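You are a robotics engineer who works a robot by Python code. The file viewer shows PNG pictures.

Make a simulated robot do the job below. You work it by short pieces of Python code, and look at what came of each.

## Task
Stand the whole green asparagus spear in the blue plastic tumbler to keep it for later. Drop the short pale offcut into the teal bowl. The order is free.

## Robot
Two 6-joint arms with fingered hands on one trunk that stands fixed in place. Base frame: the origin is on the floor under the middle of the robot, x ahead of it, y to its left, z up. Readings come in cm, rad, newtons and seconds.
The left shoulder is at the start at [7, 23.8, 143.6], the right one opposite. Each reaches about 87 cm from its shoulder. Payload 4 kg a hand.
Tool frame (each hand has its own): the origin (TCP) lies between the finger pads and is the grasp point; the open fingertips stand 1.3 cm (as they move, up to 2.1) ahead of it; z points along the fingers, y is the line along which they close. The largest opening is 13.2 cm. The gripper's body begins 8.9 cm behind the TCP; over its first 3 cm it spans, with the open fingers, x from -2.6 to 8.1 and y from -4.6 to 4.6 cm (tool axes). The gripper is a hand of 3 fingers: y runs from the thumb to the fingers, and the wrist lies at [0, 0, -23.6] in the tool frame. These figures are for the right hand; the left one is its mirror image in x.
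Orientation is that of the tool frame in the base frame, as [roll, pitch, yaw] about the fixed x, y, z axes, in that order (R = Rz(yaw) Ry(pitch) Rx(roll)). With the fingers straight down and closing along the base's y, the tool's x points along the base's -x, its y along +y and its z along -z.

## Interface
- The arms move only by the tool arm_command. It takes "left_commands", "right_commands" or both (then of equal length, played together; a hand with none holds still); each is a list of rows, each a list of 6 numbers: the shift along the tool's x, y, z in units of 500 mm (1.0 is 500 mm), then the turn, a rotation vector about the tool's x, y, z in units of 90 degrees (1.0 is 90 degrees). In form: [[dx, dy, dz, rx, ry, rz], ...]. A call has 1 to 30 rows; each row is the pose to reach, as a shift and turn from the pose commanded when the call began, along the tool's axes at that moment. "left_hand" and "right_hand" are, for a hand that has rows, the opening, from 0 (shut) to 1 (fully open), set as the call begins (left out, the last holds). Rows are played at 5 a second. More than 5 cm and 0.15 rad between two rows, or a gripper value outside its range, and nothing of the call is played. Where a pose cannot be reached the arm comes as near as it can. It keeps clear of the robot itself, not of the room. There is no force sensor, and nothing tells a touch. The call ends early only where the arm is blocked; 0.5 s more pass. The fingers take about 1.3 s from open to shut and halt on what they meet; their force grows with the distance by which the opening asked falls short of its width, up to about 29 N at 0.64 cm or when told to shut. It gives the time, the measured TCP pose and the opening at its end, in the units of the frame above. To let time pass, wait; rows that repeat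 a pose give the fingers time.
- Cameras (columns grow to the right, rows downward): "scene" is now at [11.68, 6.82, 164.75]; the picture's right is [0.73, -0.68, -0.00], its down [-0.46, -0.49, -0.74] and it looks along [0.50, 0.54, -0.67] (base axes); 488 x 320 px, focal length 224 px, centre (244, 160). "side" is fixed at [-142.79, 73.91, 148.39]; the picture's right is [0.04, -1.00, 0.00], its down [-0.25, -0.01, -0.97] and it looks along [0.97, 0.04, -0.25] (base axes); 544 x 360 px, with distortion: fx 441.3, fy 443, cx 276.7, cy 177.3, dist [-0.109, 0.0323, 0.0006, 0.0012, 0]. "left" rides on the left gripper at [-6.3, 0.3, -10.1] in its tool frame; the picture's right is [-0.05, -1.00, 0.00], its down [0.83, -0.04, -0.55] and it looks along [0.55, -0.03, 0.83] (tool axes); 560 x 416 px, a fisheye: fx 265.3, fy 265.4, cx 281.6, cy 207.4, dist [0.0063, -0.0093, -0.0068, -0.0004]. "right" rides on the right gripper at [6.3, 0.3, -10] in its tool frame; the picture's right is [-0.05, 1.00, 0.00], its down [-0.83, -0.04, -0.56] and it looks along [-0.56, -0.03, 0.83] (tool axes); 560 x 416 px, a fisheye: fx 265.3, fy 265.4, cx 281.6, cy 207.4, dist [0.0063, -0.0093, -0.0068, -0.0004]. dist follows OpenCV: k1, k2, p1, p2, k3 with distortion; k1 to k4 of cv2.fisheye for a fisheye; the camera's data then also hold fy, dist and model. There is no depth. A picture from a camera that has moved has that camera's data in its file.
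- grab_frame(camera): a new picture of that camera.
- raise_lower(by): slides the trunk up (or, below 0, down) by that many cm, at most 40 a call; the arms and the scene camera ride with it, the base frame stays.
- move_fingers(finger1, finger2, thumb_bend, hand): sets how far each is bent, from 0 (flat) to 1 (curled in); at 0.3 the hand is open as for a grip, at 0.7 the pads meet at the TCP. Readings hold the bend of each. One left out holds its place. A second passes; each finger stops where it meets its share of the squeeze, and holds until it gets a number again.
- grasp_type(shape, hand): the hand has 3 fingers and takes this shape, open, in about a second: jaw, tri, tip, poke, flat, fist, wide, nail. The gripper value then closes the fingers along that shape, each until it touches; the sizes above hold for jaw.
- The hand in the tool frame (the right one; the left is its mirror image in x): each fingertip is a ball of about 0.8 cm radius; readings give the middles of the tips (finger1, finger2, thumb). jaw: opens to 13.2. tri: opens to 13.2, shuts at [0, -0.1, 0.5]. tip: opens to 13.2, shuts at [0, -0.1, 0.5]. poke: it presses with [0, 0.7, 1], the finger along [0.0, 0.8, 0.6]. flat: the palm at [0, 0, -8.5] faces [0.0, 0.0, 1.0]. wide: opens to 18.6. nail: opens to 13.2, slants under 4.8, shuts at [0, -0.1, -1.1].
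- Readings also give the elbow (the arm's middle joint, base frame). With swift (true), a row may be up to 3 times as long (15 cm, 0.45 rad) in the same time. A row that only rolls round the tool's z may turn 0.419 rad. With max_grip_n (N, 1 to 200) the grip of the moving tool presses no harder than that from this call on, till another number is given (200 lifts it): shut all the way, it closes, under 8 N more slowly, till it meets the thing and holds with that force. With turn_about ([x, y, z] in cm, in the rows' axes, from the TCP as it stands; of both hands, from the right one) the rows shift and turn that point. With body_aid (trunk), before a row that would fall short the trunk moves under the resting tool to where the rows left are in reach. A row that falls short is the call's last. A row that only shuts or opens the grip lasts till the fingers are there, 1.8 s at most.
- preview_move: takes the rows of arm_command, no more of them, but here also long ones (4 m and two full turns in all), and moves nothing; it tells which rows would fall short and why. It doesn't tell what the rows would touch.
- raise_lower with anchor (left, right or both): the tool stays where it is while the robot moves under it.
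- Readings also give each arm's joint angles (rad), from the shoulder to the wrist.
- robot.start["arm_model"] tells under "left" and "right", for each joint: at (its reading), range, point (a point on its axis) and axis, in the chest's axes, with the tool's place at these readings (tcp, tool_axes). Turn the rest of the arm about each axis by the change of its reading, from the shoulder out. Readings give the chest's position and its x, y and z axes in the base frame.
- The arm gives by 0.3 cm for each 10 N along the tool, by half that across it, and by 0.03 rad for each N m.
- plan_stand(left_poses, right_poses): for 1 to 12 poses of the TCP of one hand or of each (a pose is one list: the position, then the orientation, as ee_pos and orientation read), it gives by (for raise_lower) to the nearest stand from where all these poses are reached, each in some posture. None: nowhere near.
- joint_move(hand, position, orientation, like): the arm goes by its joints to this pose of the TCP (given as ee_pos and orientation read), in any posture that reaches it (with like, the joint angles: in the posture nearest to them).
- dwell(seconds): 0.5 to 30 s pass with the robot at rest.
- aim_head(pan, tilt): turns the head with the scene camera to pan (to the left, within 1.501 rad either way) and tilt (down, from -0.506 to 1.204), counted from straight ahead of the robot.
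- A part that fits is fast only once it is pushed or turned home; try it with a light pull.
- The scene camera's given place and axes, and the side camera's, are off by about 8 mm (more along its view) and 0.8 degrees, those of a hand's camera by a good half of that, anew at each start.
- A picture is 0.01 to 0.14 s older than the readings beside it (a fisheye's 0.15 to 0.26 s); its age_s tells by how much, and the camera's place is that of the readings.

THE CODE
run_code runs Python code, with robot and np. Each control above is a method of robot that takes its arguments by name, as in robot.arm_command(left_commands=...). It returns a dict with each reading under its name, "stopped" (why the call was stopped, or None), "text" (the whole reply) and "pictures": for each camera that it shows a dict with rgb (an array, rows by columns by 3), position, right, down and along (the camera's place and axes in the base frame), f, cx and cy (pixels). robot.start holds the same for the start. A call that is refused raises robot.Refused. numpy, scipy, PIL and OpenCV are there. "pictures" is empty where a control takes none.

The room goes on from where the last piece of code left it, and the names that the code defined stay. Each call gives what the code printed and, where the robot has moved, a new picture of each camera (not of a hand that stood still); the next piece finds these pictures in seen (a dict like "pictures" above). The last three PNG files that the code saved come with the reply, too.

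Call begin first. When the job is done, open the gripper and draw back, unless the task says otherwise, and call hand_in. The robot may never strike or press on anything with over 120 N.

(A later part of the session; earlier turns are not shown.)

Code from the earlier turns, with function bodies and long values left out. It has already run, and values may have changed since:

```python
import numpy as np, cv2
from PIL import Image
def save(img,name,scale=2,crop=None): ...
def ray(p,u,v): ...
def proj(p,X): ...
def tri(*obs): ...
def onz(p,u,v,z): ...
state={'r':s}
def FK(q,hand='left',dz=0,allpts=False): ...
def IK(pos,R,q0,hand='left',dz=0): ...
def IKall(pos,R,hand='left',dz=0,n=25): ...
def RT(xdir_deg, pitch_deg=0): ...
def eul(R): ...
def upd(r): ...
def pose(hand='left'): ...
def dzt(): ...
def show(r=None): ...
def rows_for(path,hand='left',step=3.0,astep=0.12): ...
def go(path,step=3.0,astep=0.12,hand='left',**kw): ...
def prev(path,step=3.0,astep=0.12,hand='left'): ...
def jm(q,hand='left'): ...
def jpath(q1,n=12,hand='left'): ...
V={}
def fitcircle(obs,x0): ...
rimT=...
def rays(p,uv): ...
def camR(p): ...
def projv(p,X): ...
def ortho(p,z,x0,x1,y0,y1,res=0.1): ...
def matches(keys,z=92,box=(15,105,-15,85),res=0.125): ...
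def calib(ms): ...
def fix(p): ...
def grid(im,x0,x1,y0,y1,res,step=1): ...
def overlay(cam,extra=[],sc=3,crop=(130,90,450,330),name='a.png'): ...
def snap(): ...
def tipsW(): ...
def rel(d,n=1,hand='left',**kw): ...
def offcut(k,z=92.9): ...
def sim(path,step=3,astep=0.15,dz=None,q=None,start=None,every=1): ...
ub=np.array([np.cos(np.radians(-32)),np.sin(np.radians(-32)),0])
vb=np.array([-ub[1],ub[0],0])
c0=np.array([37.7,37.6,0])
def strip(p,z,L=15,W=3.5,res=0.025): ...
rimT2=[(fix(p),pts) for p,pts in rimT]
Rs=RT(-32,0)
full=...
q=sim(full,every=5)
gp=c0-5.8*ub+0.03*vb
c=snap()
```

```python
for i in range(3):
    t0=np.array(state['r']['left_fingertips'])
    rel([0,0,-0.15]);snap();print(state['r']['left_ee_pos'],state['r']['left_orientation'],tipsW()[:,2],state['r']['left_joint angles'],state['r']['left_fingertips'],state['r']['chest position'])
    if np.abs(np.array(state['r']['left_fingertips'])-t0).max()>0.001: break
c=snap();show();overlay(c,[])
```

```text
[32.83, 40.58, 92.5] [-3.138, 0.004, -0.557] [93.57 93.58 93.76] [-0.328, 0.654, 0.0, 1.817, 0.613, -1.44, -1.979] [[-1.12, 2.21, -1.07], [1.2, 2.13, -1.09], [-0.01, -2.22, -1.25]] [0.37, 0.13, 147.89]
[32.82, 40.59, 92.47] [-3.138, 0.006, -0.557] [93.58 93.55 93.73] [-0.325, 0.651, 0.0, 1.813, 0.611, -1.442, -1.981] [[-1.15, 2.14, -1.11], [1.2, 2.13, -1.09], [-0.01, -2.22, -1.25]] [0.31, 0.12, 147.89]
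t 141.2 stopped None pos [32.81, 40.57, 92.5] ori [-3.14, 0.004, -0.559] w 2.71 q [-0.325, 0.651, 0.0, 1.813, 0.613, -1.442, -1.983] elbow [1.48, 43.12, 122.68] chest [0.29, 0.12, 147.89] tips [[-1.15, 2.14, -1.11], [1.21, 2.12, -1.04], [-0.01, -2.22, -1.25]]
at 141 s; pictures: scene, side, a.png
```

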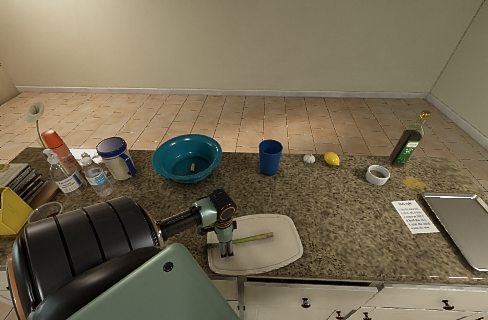

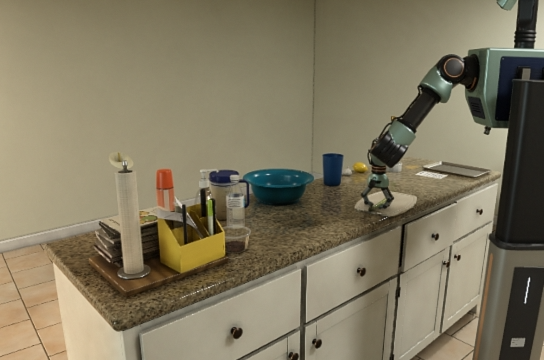

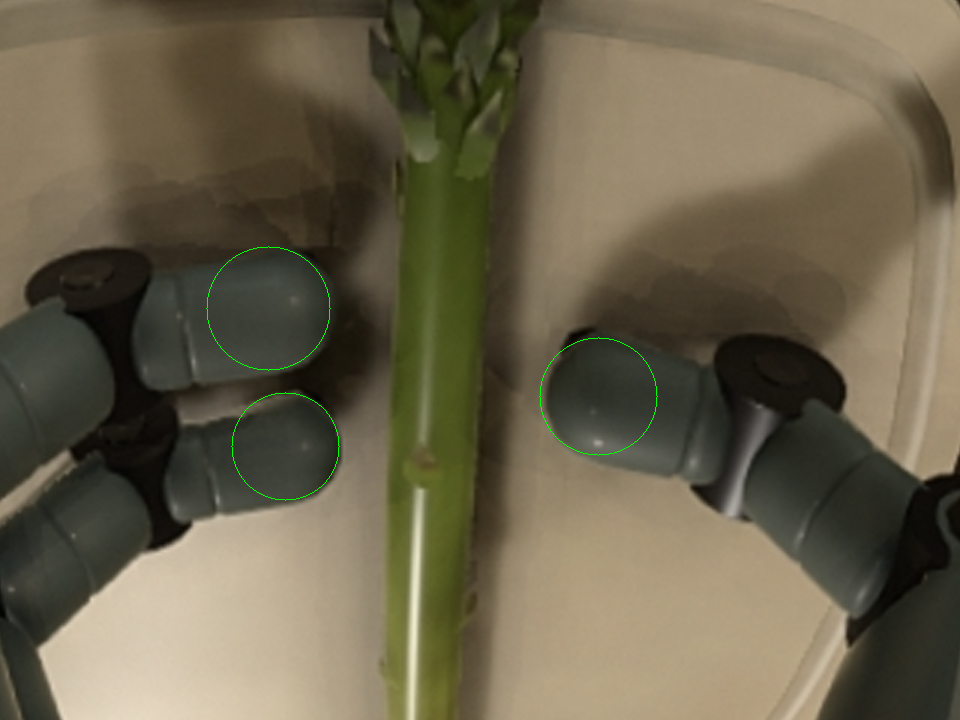

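```python
r=upd(robot.arm_command(left_commands=[[0]*6]*3,left_hand=0.0,max_grip_n=5));show()
r=upd(robot.arm_command(left_commands=[[0]*6]*3,left_hand=0.0,max_grip_n=10));show()
ca=snap();show()
rel([0,0,2.5],n=6)
cb=snap();show()
Image.fromarray(np.hstack([cv2.resize(c['rgb'][:,150:410],None,fx=2.3,fy=2.3,interpolation=cv2.INTER_CUBIC) for c in (ca,cb)])).save('a.png')
save(robot.grab_frame(camera='side')['pictures']['side']['rgb'],'b.png',7,(320,150,440,230))
```

```text
t 142.3 stopped None pos [32.81, 40.37, 92.65] ori [-3.138, 0.004, -0.557] w 0.83 q [-0.325, 0.649, 0.0, 1.815, 0.609, -1.443, -1.981] elbow [1.48, 43.12, 122.68] chest [0.36, -0.05, 147.87] tips [[-1.22, 1.05, -0.99], [1.17, 1.15, -1.06], [-0.02, -1.52, -1.17]]
t 143.0 stopped None pos [32.77, 40.44, 92.52] ori [-3.14, 0.004, -0.557] w 0.86 q [-0.325, 0.648, 0.0, 1.812, 0.609, -1.442, -1.983] elbow [1.6, 42.98, 122.91] chest [0.41, 0.0, 147.87] tips [[-1.21, 0.97, -1.2], [1.23, 1.11, -1.26], [0.03, -1.32, -1.37]]
t 143.5 stopped None pos [32.78, 40.45, 92.52] ori [-3.138, 0.004, -0.557] w 0.87 q [-0.325, 0.648, 0.0, 1.812, 0.607, -1.442, -1.983] elbow [1.98, 43.32, 123.06] chest [0.3, 0.13, 147.91] tips [[-1.21, 0.97, -1.2], [1.23, 1.11, -1.26], [0.03, -1.32, -1.37]]
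t 145.6 stopped None pos [32.9, 40.5, 94.87] ori [-3.138, 0.006, -0.557] w 0.62 q [-0.342, 0.712, 0.0, 1.883, 0.66, -1.471, -1.925] elbow [1.45, 44.65, 124.06] chest [0.31, 0.12, 147.79] tips [[-1.25, 0.95, -1.05], [1.14, 0.95, -1.11], [0.03, -1.44, -1.15]]
at 146 s; pictures: scene, left, side, a.png, b.png
```

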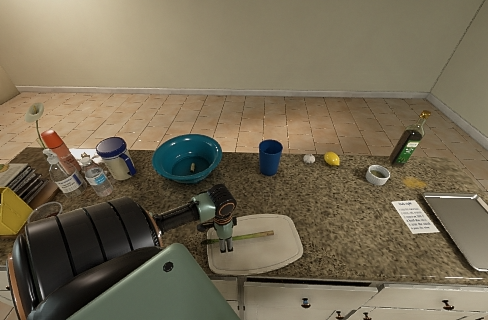

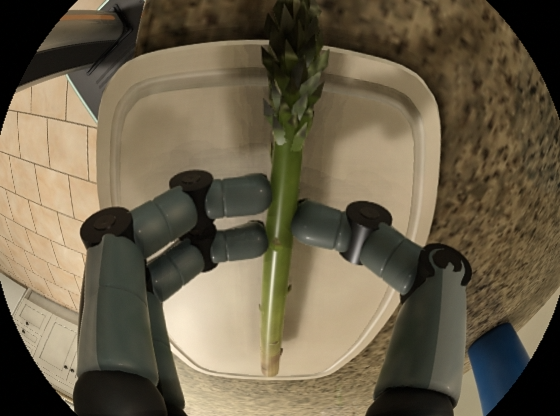

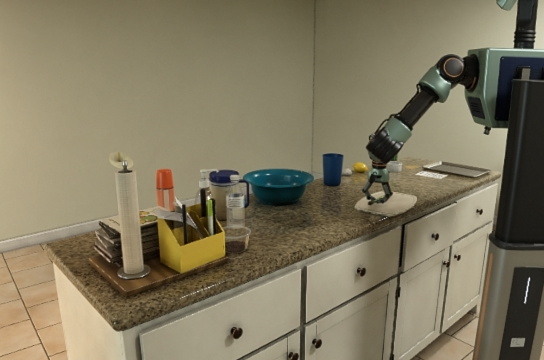

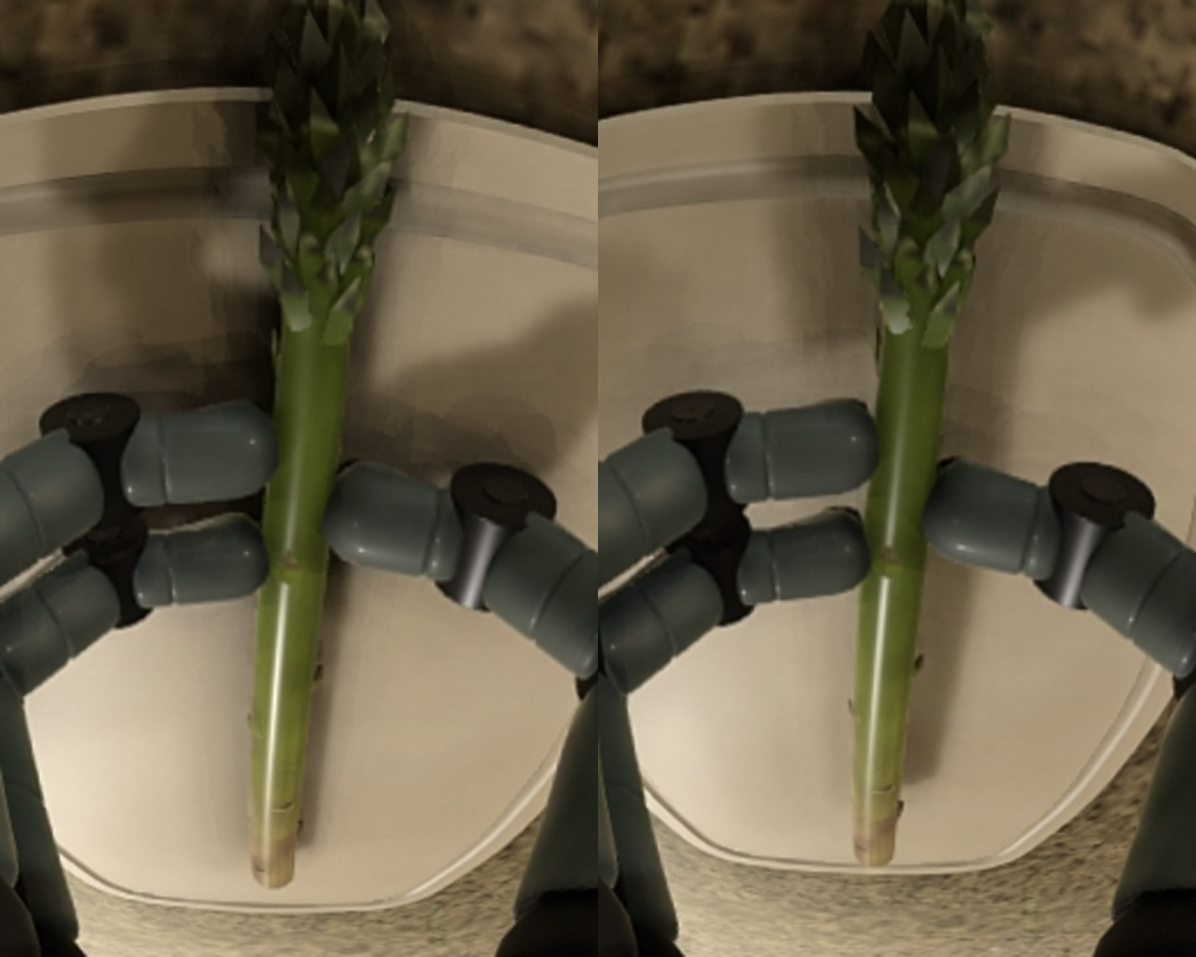

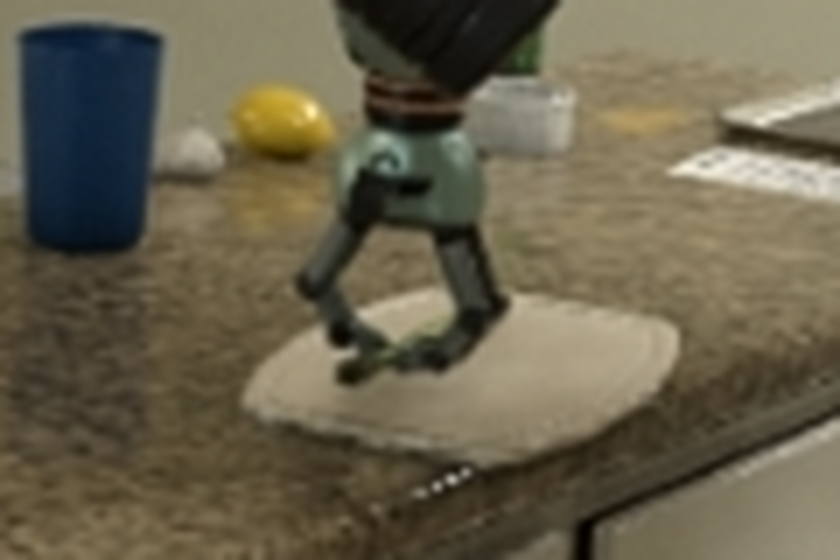

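```python
def buttpx(c):
    im=c['rgb'].astype(float);return im
rel([0,0,2],n=5)
cc=snap();upd(robot.dwell(seconds=4));cd=snap();show()
def cmp(cs,name='a.png'):
    Image.fromarray(np.hstack([cv2.resize(c['rgb'][:,220:340],None,fx=2.5,fy=2.5,interpolation=cv2.INTER_CUBIC) for c in cs])).save(name)
cmp([ca,cb,cc,cd])
```

```text
t 151.9 stopped None pos [32.76, 40.51, 96.74] ori [-3.138, 0.006, -0.557] w 0.65 q [-0.358, 0.784, 0.0, 1.939, 0.719, -1.484, -1.871] elbow [1.8, 46.56, 125.5] chest [0.32, 0.12, 147.79] tips [[-1.25, 0.95, -1.05], [1.14, 0.95, -1.11], [0.03, -1.44, -1.15]]
at 152 s; pictures: scene, left, side, a.png
```

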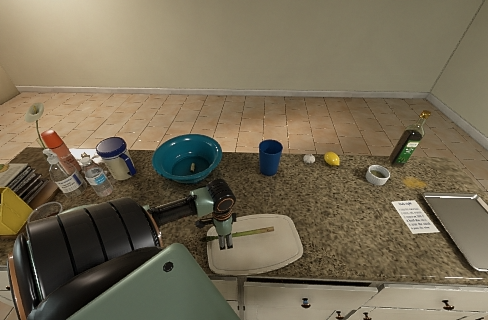

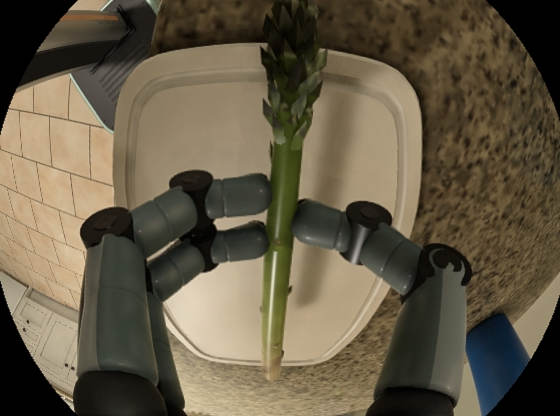

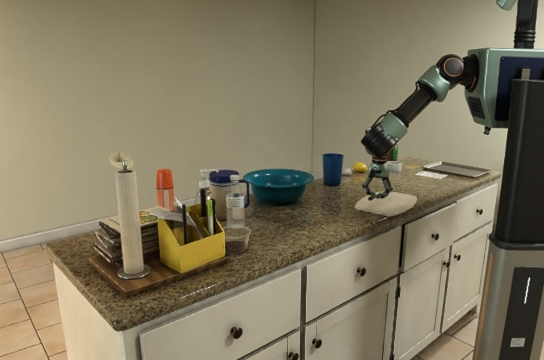

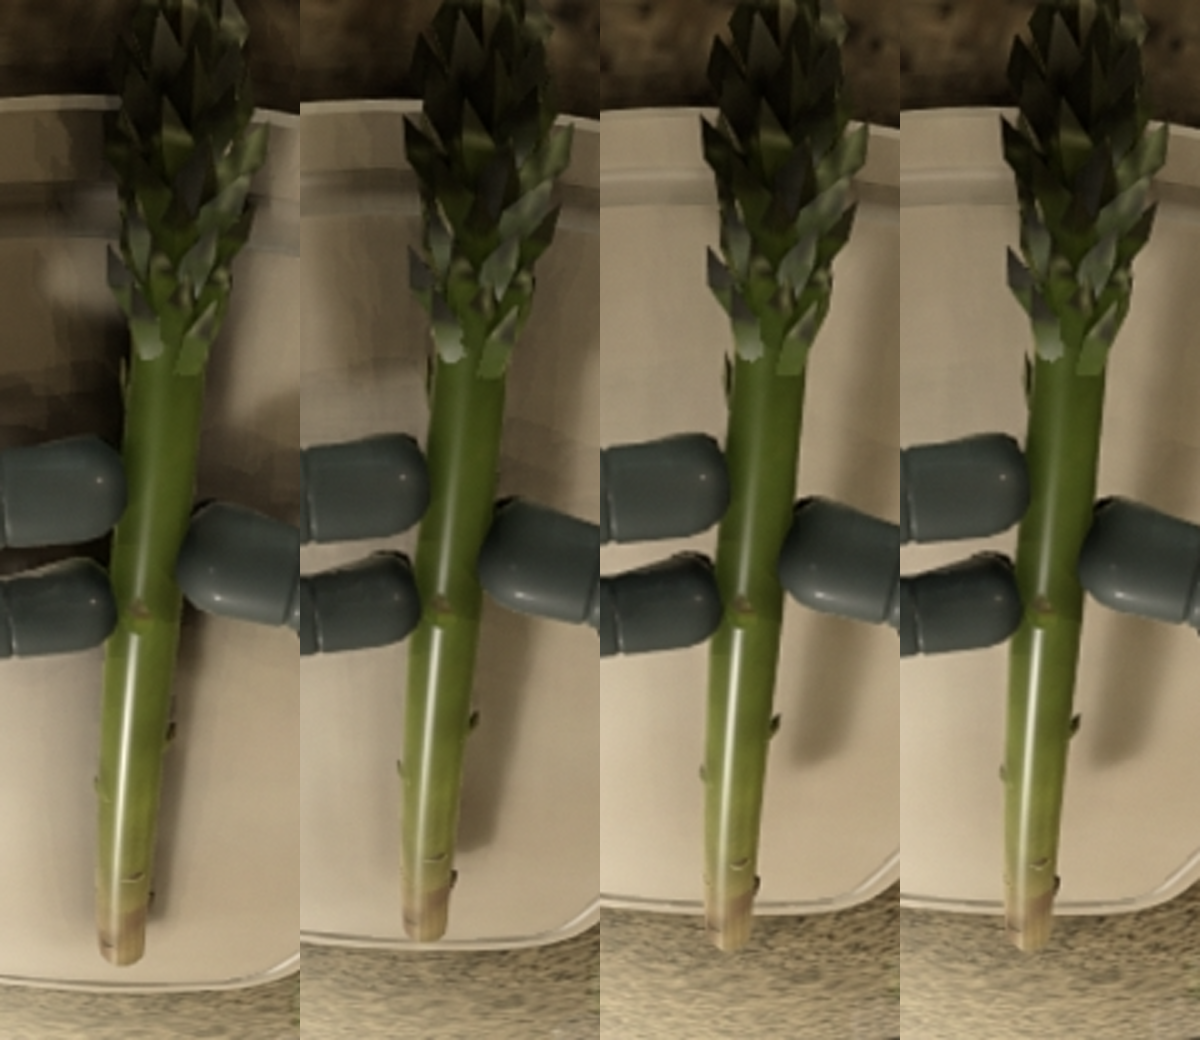

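```python
go([([36,40,100],Rs),([43,39,102],RT(20,0))],step=1.5,astep=0.06)
c1=snap()
go([([45,39,102],RT(115,0))],step=1.5,astep=0.07)
c2=snap()
go([([49,41,104],RT(205,0))],step=1.5,astep=0.07)
c3=snap();show()
cmp([cd,c1,c2,c3])
```

```text
t 156.4 stopped None pos [42.94, 39.1, 102.24] ori [3.141, -0.005, 0.343] w 0.66 q [0.049, 0.571, 0.0, 1.792, 0.586, -1.796, -1.107] elbow [11.36, 41.16, 121.18] chest [0.44, 0.07, 147.89] tips [[-1.25, 0.95, -1.05], [1.14, 0.95, -1.11], [0.03, -1.44, -1.15]]
t 162.1 stopped None pos [45.02, 38.88, 102.01] ori [3.141, -0.001, 2.013] w 0.66 q [0.122, 0.518, 0.0, 1.714, 0.532, -1.815, 0.515] elbow [13.39, 39.74, 120.4] chest [0.45, 0.07, 147.89] tips [[-1.25, 0.95, -1.05], [1.14, 0.95, -1.11], [0.03, -1.44, -1.15]]
t 167.6 stopped None pos [49.05, 40.86, 104.14] ori [-3.139, -0.002, -2.709] w 0.65 q [0.283, 0.508, 0.0, 1.566, 0.51, -1.845, 2.0] elbow [17.66, 39.12, 121.93] chest [0.49, 0.07, 147.89] tips [[-1.19, 0.96, -1.15], [1.14, 0.95, -1.11], [0.03, -1.44, -1.15]]
t 168.1 stopped None pos [49.01, 40.87, 104.12] ori [-3.139, -0.002, -2.711] w 0.65 q [0.281, 0.508, 0.0, 1.566, 0.51, -1.845, 1.998] elbow [17.65, 39.37, 121.55] chest [0.47, 0.08, 147.89] tips [[-1.19, 0.96, -1.15], [1.14, 0.95, -1.11], [0.03, -1.44, -1.15]]
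at 168 s; pictures: scene, left, side, a.png
```

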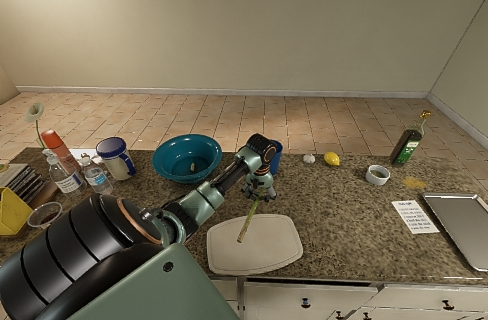

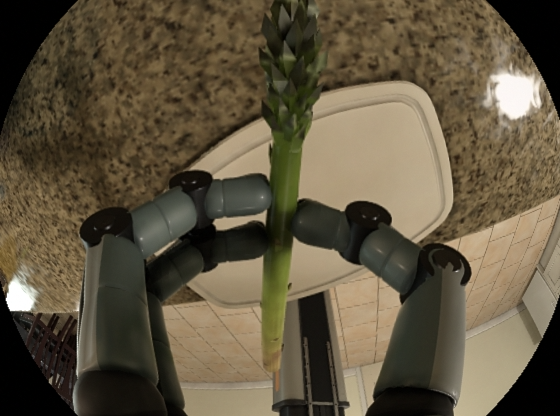

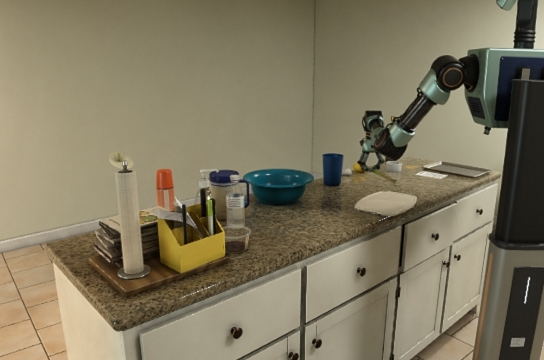

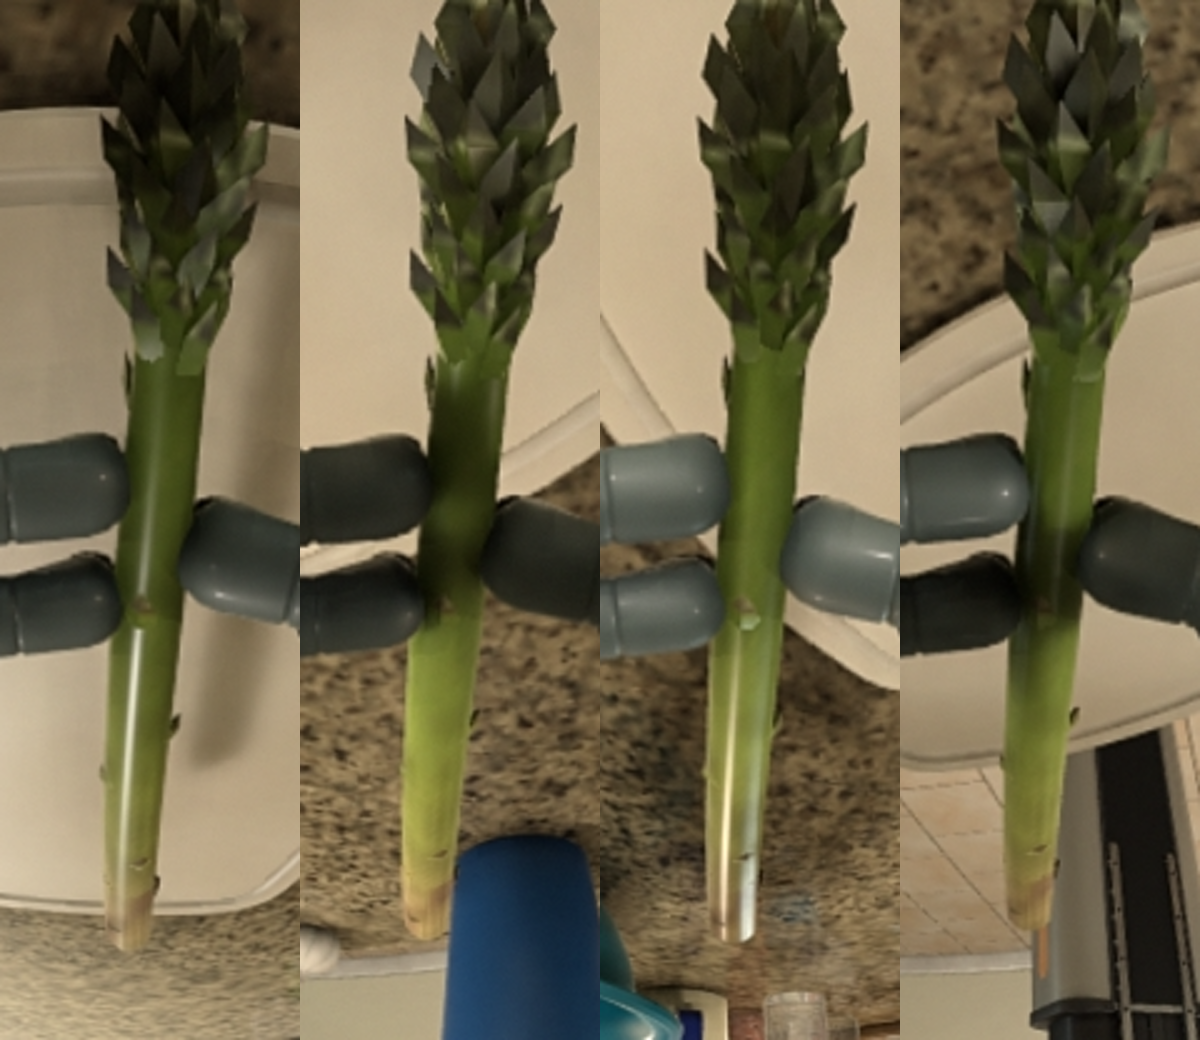

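```python
go([([55,44,115],RT(205,45))],step=1.5,astep=0.07)
c1=snap()
go([([64,51.5,128],RT(205,85))],step=1.5,astep=0.07)
c2=snap()
r=upd(robot.raise_lower(by=-9,anchor='left'));show()
c3=snap();show()
cmp([cd,c1,c2,c3])
SV=robot.grab_frame(camera='side')['pictures']['side']
save(SV['rgb'],'b.png',5,(270,40,430,200))
```

```text
t 170.9 stopped None pos [55.04, 43.89, 114.89] ori [-3.14, 0.788, -2.704] w 0.65 q [-0.007, 0.688, 0.0, 2.033, 0.222, -1.314, 2.29] elbow [9.66, 44.07, 122.97] chest [0.4, 0.08, 147.89] tips [[-1.19, 0.96, -1.15], [1.14, 0.95, -1.11], [0.03, -1.44, -1.15]]
t 174.3 stopped None pos [63.95, 51.76, 127.83] ori [-3.111, 1.479, -2.676] w 0.66 q [0.054, 0.742, 0.0, 1.84, -0.34, -0.702, 2.632] elbow [11.35, 45.26, 124.46] chest [0.43, 0.11, 147.89] tips [[-1.19, 0.96, -1.15], [1.14, 0.95, -1.11], [0.03, -1.44, -1.15]]
t 176.8 stopped None pos [63.81, 51.71, 128.09] ori [-3.106, 1.48, -2.675] w 0.66 q [0.159, 0.892, 0.0, 1.955, -0.108, -0.878, 2.541] elbow [13.03, 48.66, 120.04] chest [0.38, 0.18, 139.34] tips [[-1.19, 0.96, -1.15], [1.14, 0.95, -1.11], [0.03, -1.44, -1.15]]
t 177.3 stopped None pos [64.01, 51.66, 127.99] ori [-3.106, 1.48, -2.673] w 0.66 q [0.159, 0.892, 0.0, 1.953, -0.11, -0.876, 2.541] elbow [13.03, 48.66, 120.04] chest [0.42, 0.18, 139.33] tips [[-1.19, 0.96, -1.15], [1.14, 0.95, -1.11], [0.03, -1.44, -1.15]]
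at 177 s; pictures: scene, right, left, side, a.png, b.png
```

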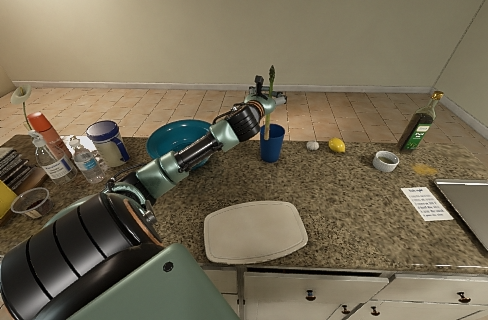

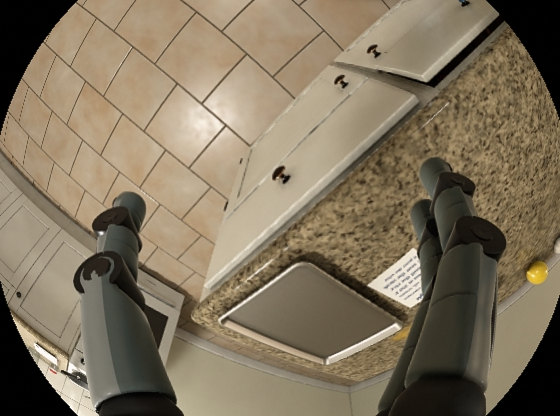

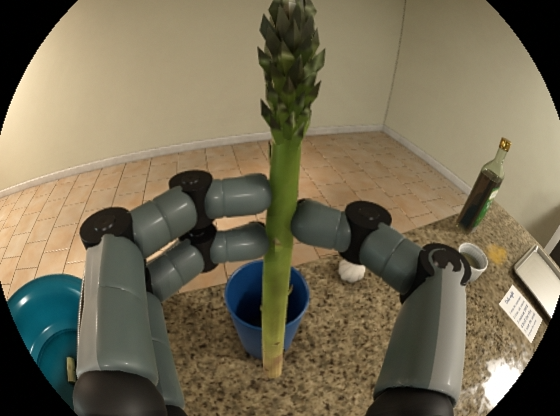

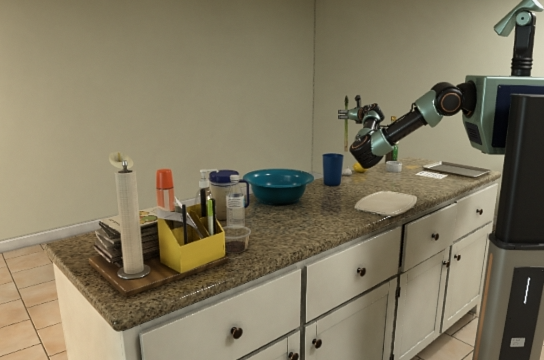

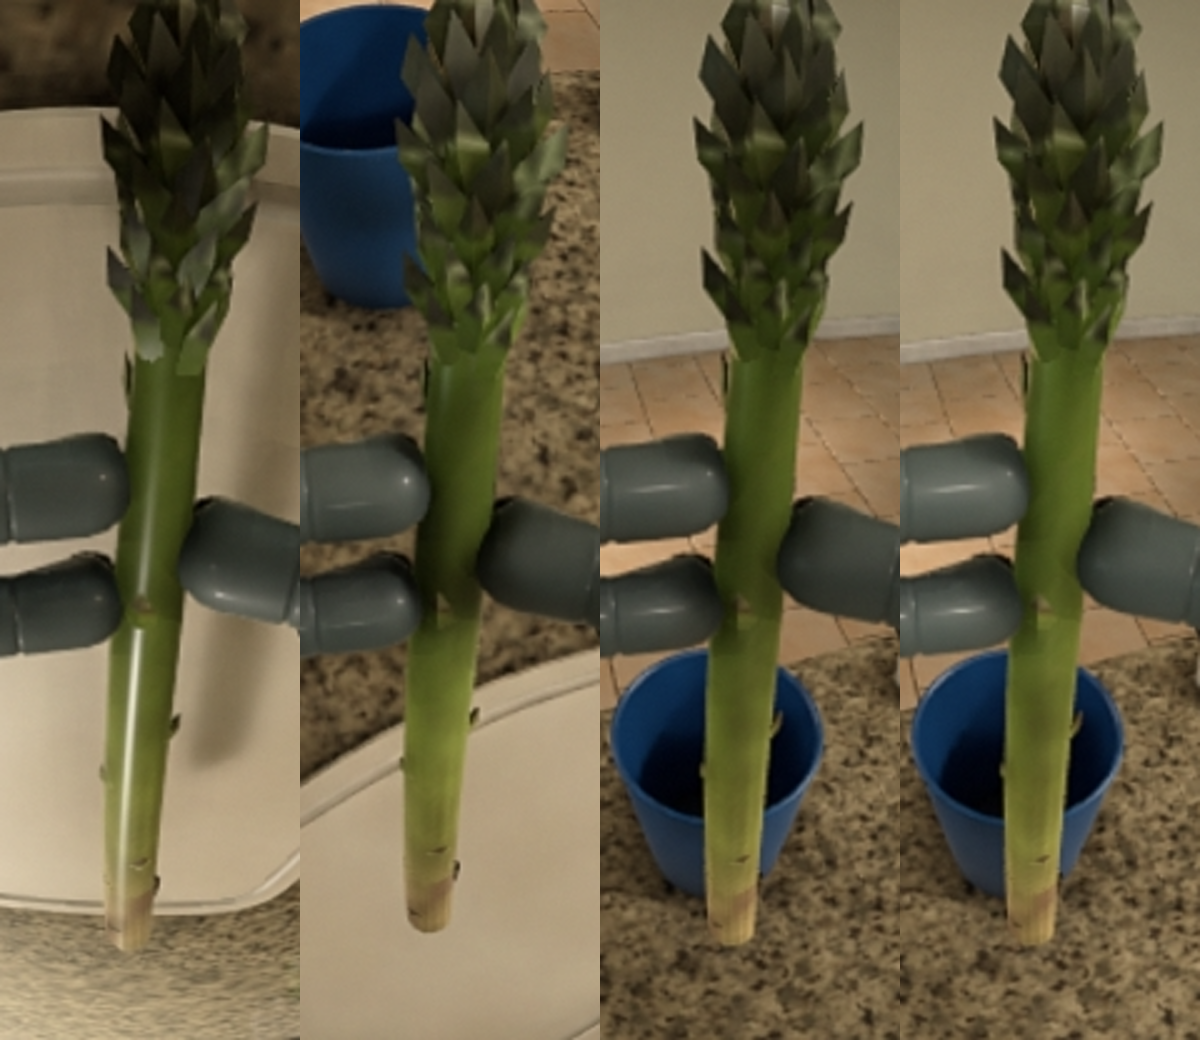

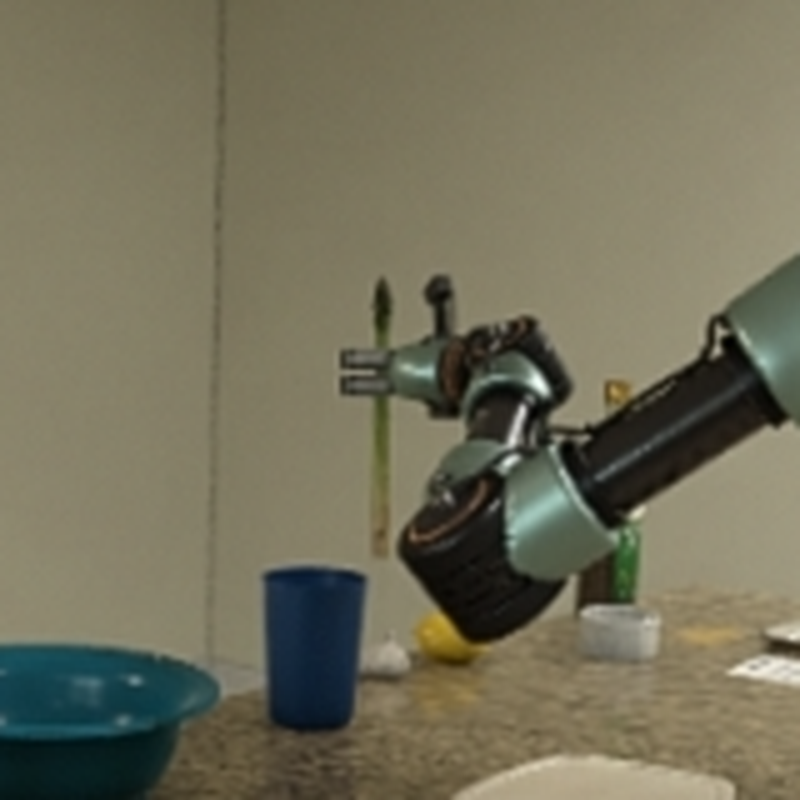

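```python
def butt_tool(c,u,v,L=17.6):
    pp,RR=pose();o,d=ray(fix(c),u,v);o=RR.T@(o-pp);d=RR.T@d
    return o+d*(L-o[0])/d[0]+[0,0,0.8]
bt=butt_tool(c3,272.6,377);print(bt)
pp,RR=pose();print(pp+RR@bt, proj(SV,pp+RR@bt),(270+380/5,40+557/5), proj(SV,[72.25,56.05,106.7]),(270+315/5,40+573/5))
print([np.hypot(*(onz(fix(c3),220+(u-900)/2.5,v/2.5,106.7)[:2]-[72.25,56.05])) for u,v in [(912,740),(1123,735),(990,655),(980,812),(1085,795)]])
TC=np.array([72.25,56.05])
def tcp_for(butt,R): return np.array(butt)-R@bt
Ru=RT(205,85)
go([(tcp_for([TC[0],TC[1],110],Ru),Ru)],step=1.2)
c4=snap();show()
SV=robot.grab_frame(camera='side')['pictures']['side']
save(SV['rgb'],'b.png',5,(270,40,430,200));save(c4['rgb'],'a.png',4,(180,200,380,416))
```

```text
[17.6  -0.22 -0.1 ]
[ 62.58  50.7  110.47] [345.29 148.53] (346.0, 151.4) [332.08 152.37] (333.0, 154.6)
[np.float64(5.273626413858203), np.float64(5.308990617439215), np.float64(5.18702041793188), np.float64(4.848524268230884), np.float64(4.81851938180001)]
t 180.4 stopped None pos [73.42, 57.05, 127.44] ori [3.125, 1.487, -2.721] w 0.66 q [0.517, 0.654, 0.0, 1.47, -0.03, -0.628, 2.157] elbow [22.03, 43.49, 118.62] chest [0.49, 0.14, 139.3] tips [[-1.18, 0.93, -1.19], [1.14, 0.95, -1.11], [0.03, -1.44, -1.15]]
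t 180.9 stopped None pos [73.41, 57.06, 127.43] ori [3.128, 1.483, -2.72] w 0.66 q [0.517, 0.654, 0.0, 1.47, -0.03, -0.628, 2.157] elbow [22.12, 43.49, 118.61] chest [0.48, 0.14, 139.3] tips [[-1.18, 0.93, -1.19], [1.14, 0.95, -1.11], [0.03, -1.44, -1.15]]
at 181 s; pictures: scene, left, side, b.png, a.png
```

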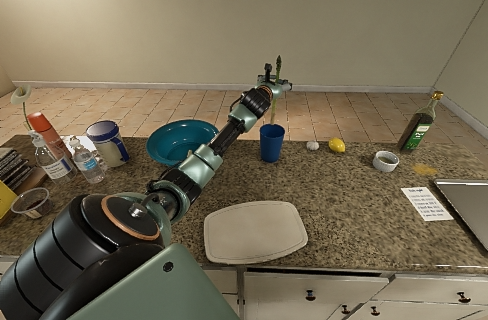

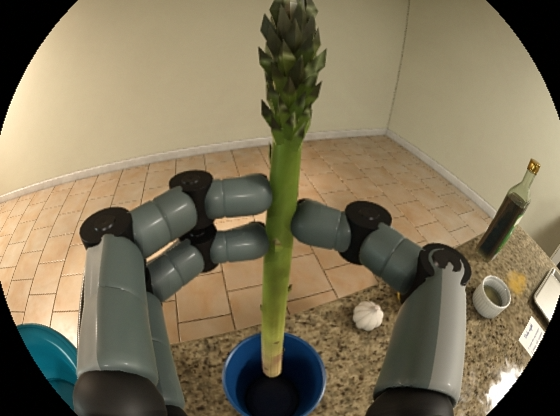

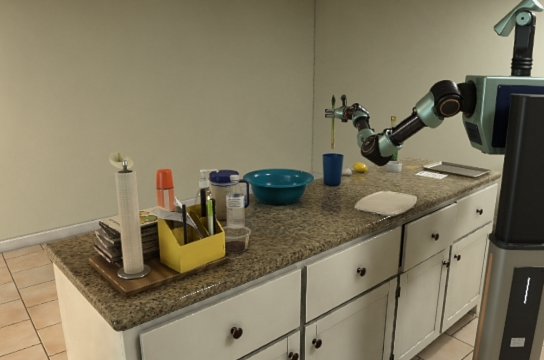

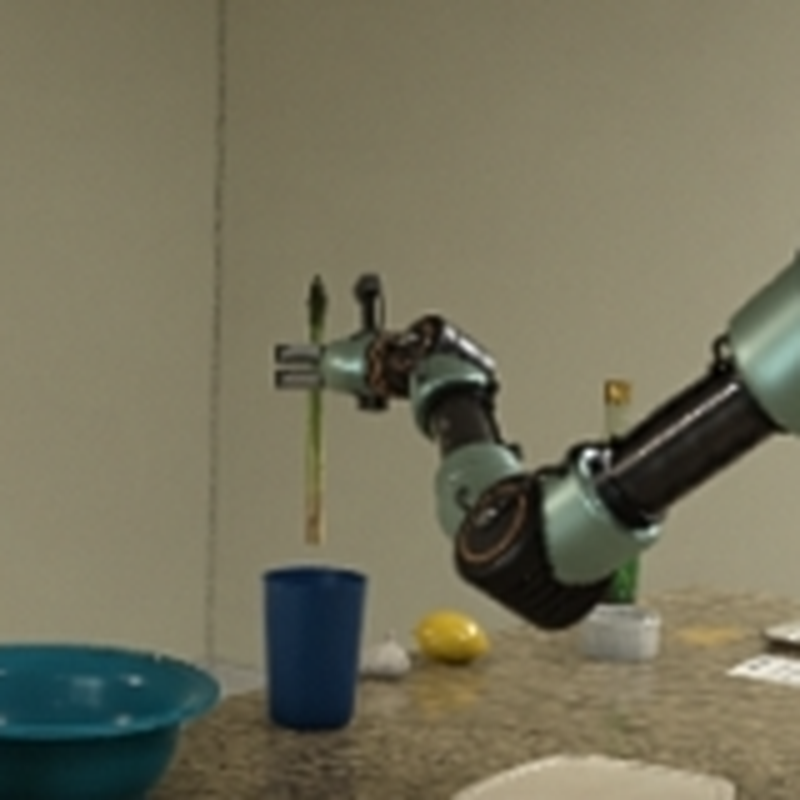

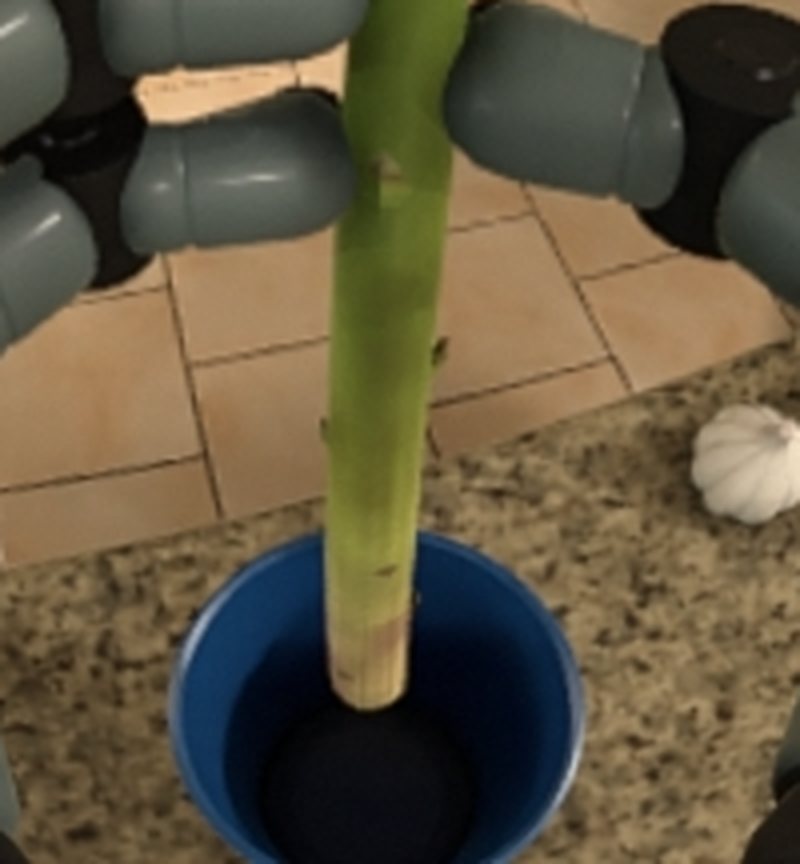

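```python
do=np.array([np.cos(np.radians(25)),np.sin(np.radians(25))])
def B(off,z): return [*(TC+off*do),z]
path=[(tcp_for(B(0,103),Ru),Ru),(tcp_for(B(-1.2,98),RT(205,76)),RT(205,76)),(tcp_for(B(-1.8,95.5),RT(205,70)),RT(205,70))]
sim(path);prev(path)
go(path,step=0.9,astep=0.04)
c5=snap();show()
pp,RR=pose();print(pp+RR@bt)
SV=robot.grab_frame(camera='side')['pictures']['side']
save(SV['rgb'],'b.png',7,(290,90,400,200));save(c5['rgb'],'a.png',3,(130,150,430,416))
```

```text
[ 73.49  57.02 125.13] [ 0.5   0.62  0.    1.42 -0.08 -0.57  2.18] 0.0 elb [ 22.18  42.55 117.97] wr [ 52.14  47.09 127.2 ]
[ 73.56  56.98 122.83] [ 0.48  0.6   0.    1.38 -0.13 -0.52  2.22] 0.0 elb [ 21.88  42.02 117.31] wr [ 52.23  47.04 124.89]
[ 73.64  56.94 120.52] [ 0.46  0.58  0.    1.34 -0.2  -0.47  2.27] 0.0 elb [ 21.67  41.45 116.72] wr [ 52.31  46.99 122.59]
[ 74.33  57.26 117.79] [ 0.5   0.56  0.    1.27 -0.11 -0.48  2.17] 0.0 elb [ 22.58  40.9  116.9 ] wr [ 53.21  47.41 121.69]
[ 75.02  57.58 115.05] [ 0.54  0.54  0.    1.18 -0.03 -0.5   2.07] 0.0 elb [ 23.68  40.32 117.26] wr [ 54.24  47.9  120.77]
[ 75.55  57.83 113.53] [ 0.57  0.53  0.    1.12  0.02 -0.51  2.  ] 0.0 elb [ 24.62  39.96 117.72] wr [ 55.06  48.28 120.44]
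[ 76.07  58.07 112.  ] [ 0.62  0.51  0.    1.04  0.07 -0.52  1.94] 0.0 elb [ 25.65  39.59 118.32] wr [ 55.95  48.69 120.09]
7 every row is in reach
left fingertips at the last pose, as now bent (base frame): [[75.3, 58.5, 113.7], [74.5, 58.3, 111.4], [75.8, 56.3, 112.6]]
t 185.2 stopped None pos [76.25, 57.96, 112.15] ori [3.133, 1.224, -2.709] w 0.67 q [0.607, 0.517, 0.0, 1.072, 0.054, -0.541, 1.957] elbow [25.57, 39.79, 118.0] chest [0.51, 0.14, 139.3] tips [[-1.18, 0.93, -1.19], [1.14, 0.95, -1.11], [0.03, -1.44, -1.15]]
t 185.7 stopped None pos [76.23, 58.01, 112.16] ori [3.132, 1.221, -2.71] w 0.67 q [0.607, 0.518, 0.0, 1.072, 0.056, -0.541, 1.957] elbow [25.54, 39.7, 118.33] chest [0.5, 0.14, 139.3] tips [[-1.18, 0.93, -1.19], [1.14, 0.95, -1.11], [0.03, -1.44, -1.15]]
[70.76 55.25 95.66]
at 186 s; pictures: scene, left, side, b.png, a.png
```

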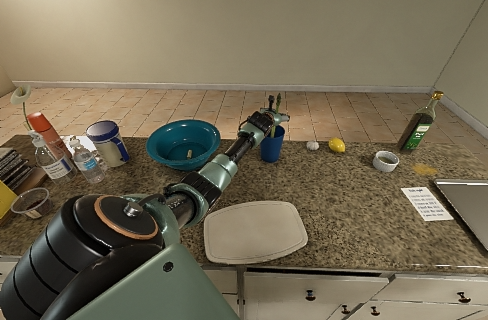

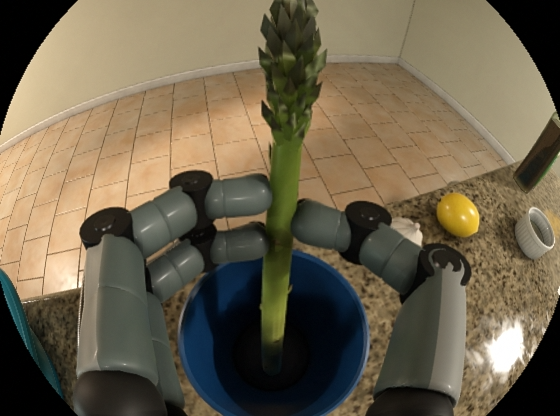

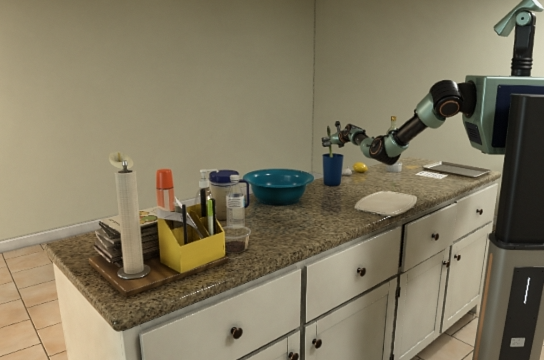

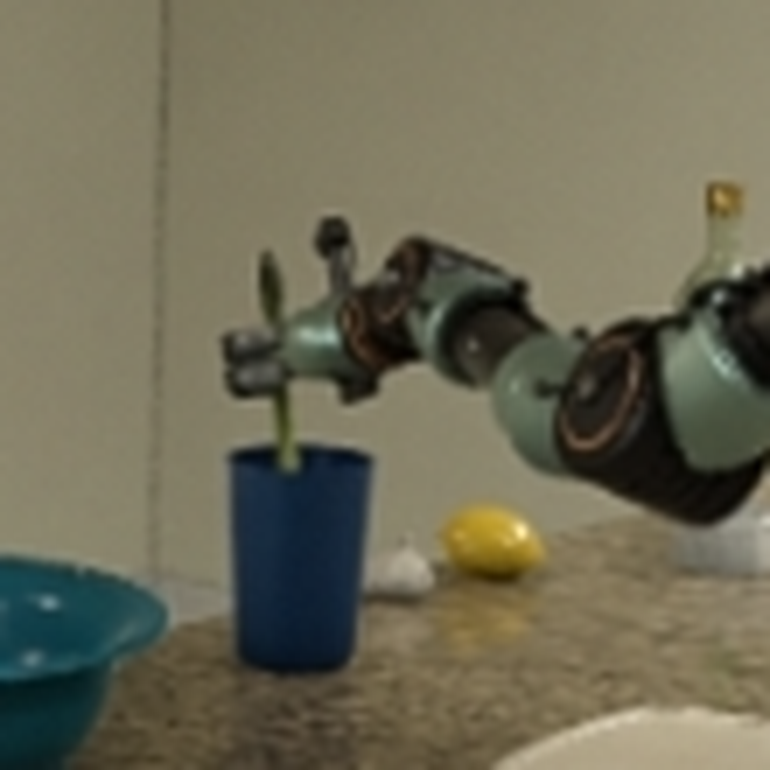

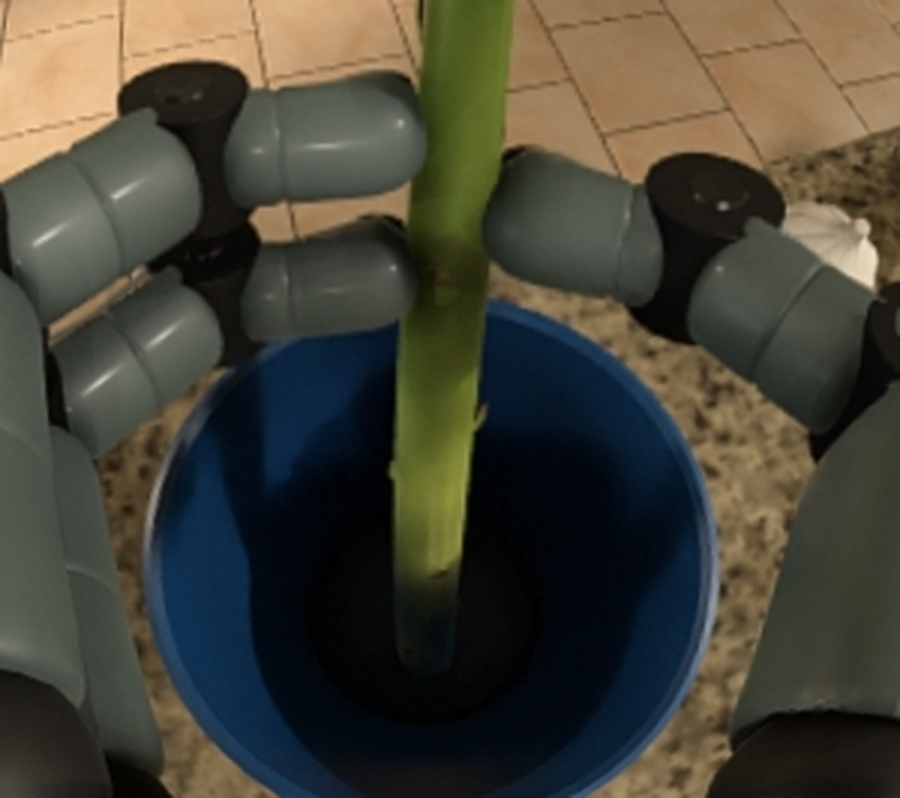

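```python
Rf=RT(205,68)
go([(tcp_for(B(-2.1,93.3),Rf),Rf)],step=0.4,astep=0.02)
c6=snap();show()
pp,RR=pose();print(pp+RR@bt,tipsW())
SV=robot.grab_frame(camera='side')['pictures']['side']
save(SV['rgb'],'b.png',7,(290,90,400,200))
save((255*(c6['rgb']/255.)**0.6).astype('u1'),'a.png',3,(130,150,430,416))
```

```text
t 187.5 stopped None pos [76.29, 58.27, 109.63] ori [3.136, 1.193, -2.708] w 0.67 q [0.623, 0.504, 0.0, 0.99, 0.068, -0.499, 1.93] elbow [26.01, 39.37, 118.34] chest [0.5, 0.14, 139.3] tips [[-1.18, 0.93, -1.19], [1.14, 0.95, -1.11], [0.03, -1.44, -1.15]]
t 188.0 stopped None pos [76.3, 58.27, 109.64] ori [3.136, 1.193, -2.708] w 0.67 q [0.623, 0.503, 0.0, 0.99, 0.068, -0.499, 1.93] elbow [26.01, 39.37, 118.34] chest [0.5, 0.14, 139.3] tips [[-1.18, 0.93, -1.19], [1.14, 0.95, -1.11], [0.03, -1.44, -1.15]]
[70.41 55.31 93.32] [[ 75.3   58.82 111.18]
 [ 74.58  58.51 108.99]
 [ 75.93  56.51 110.03]]
at 188 s; pictures: scene, left, side, b.png, a.png
```

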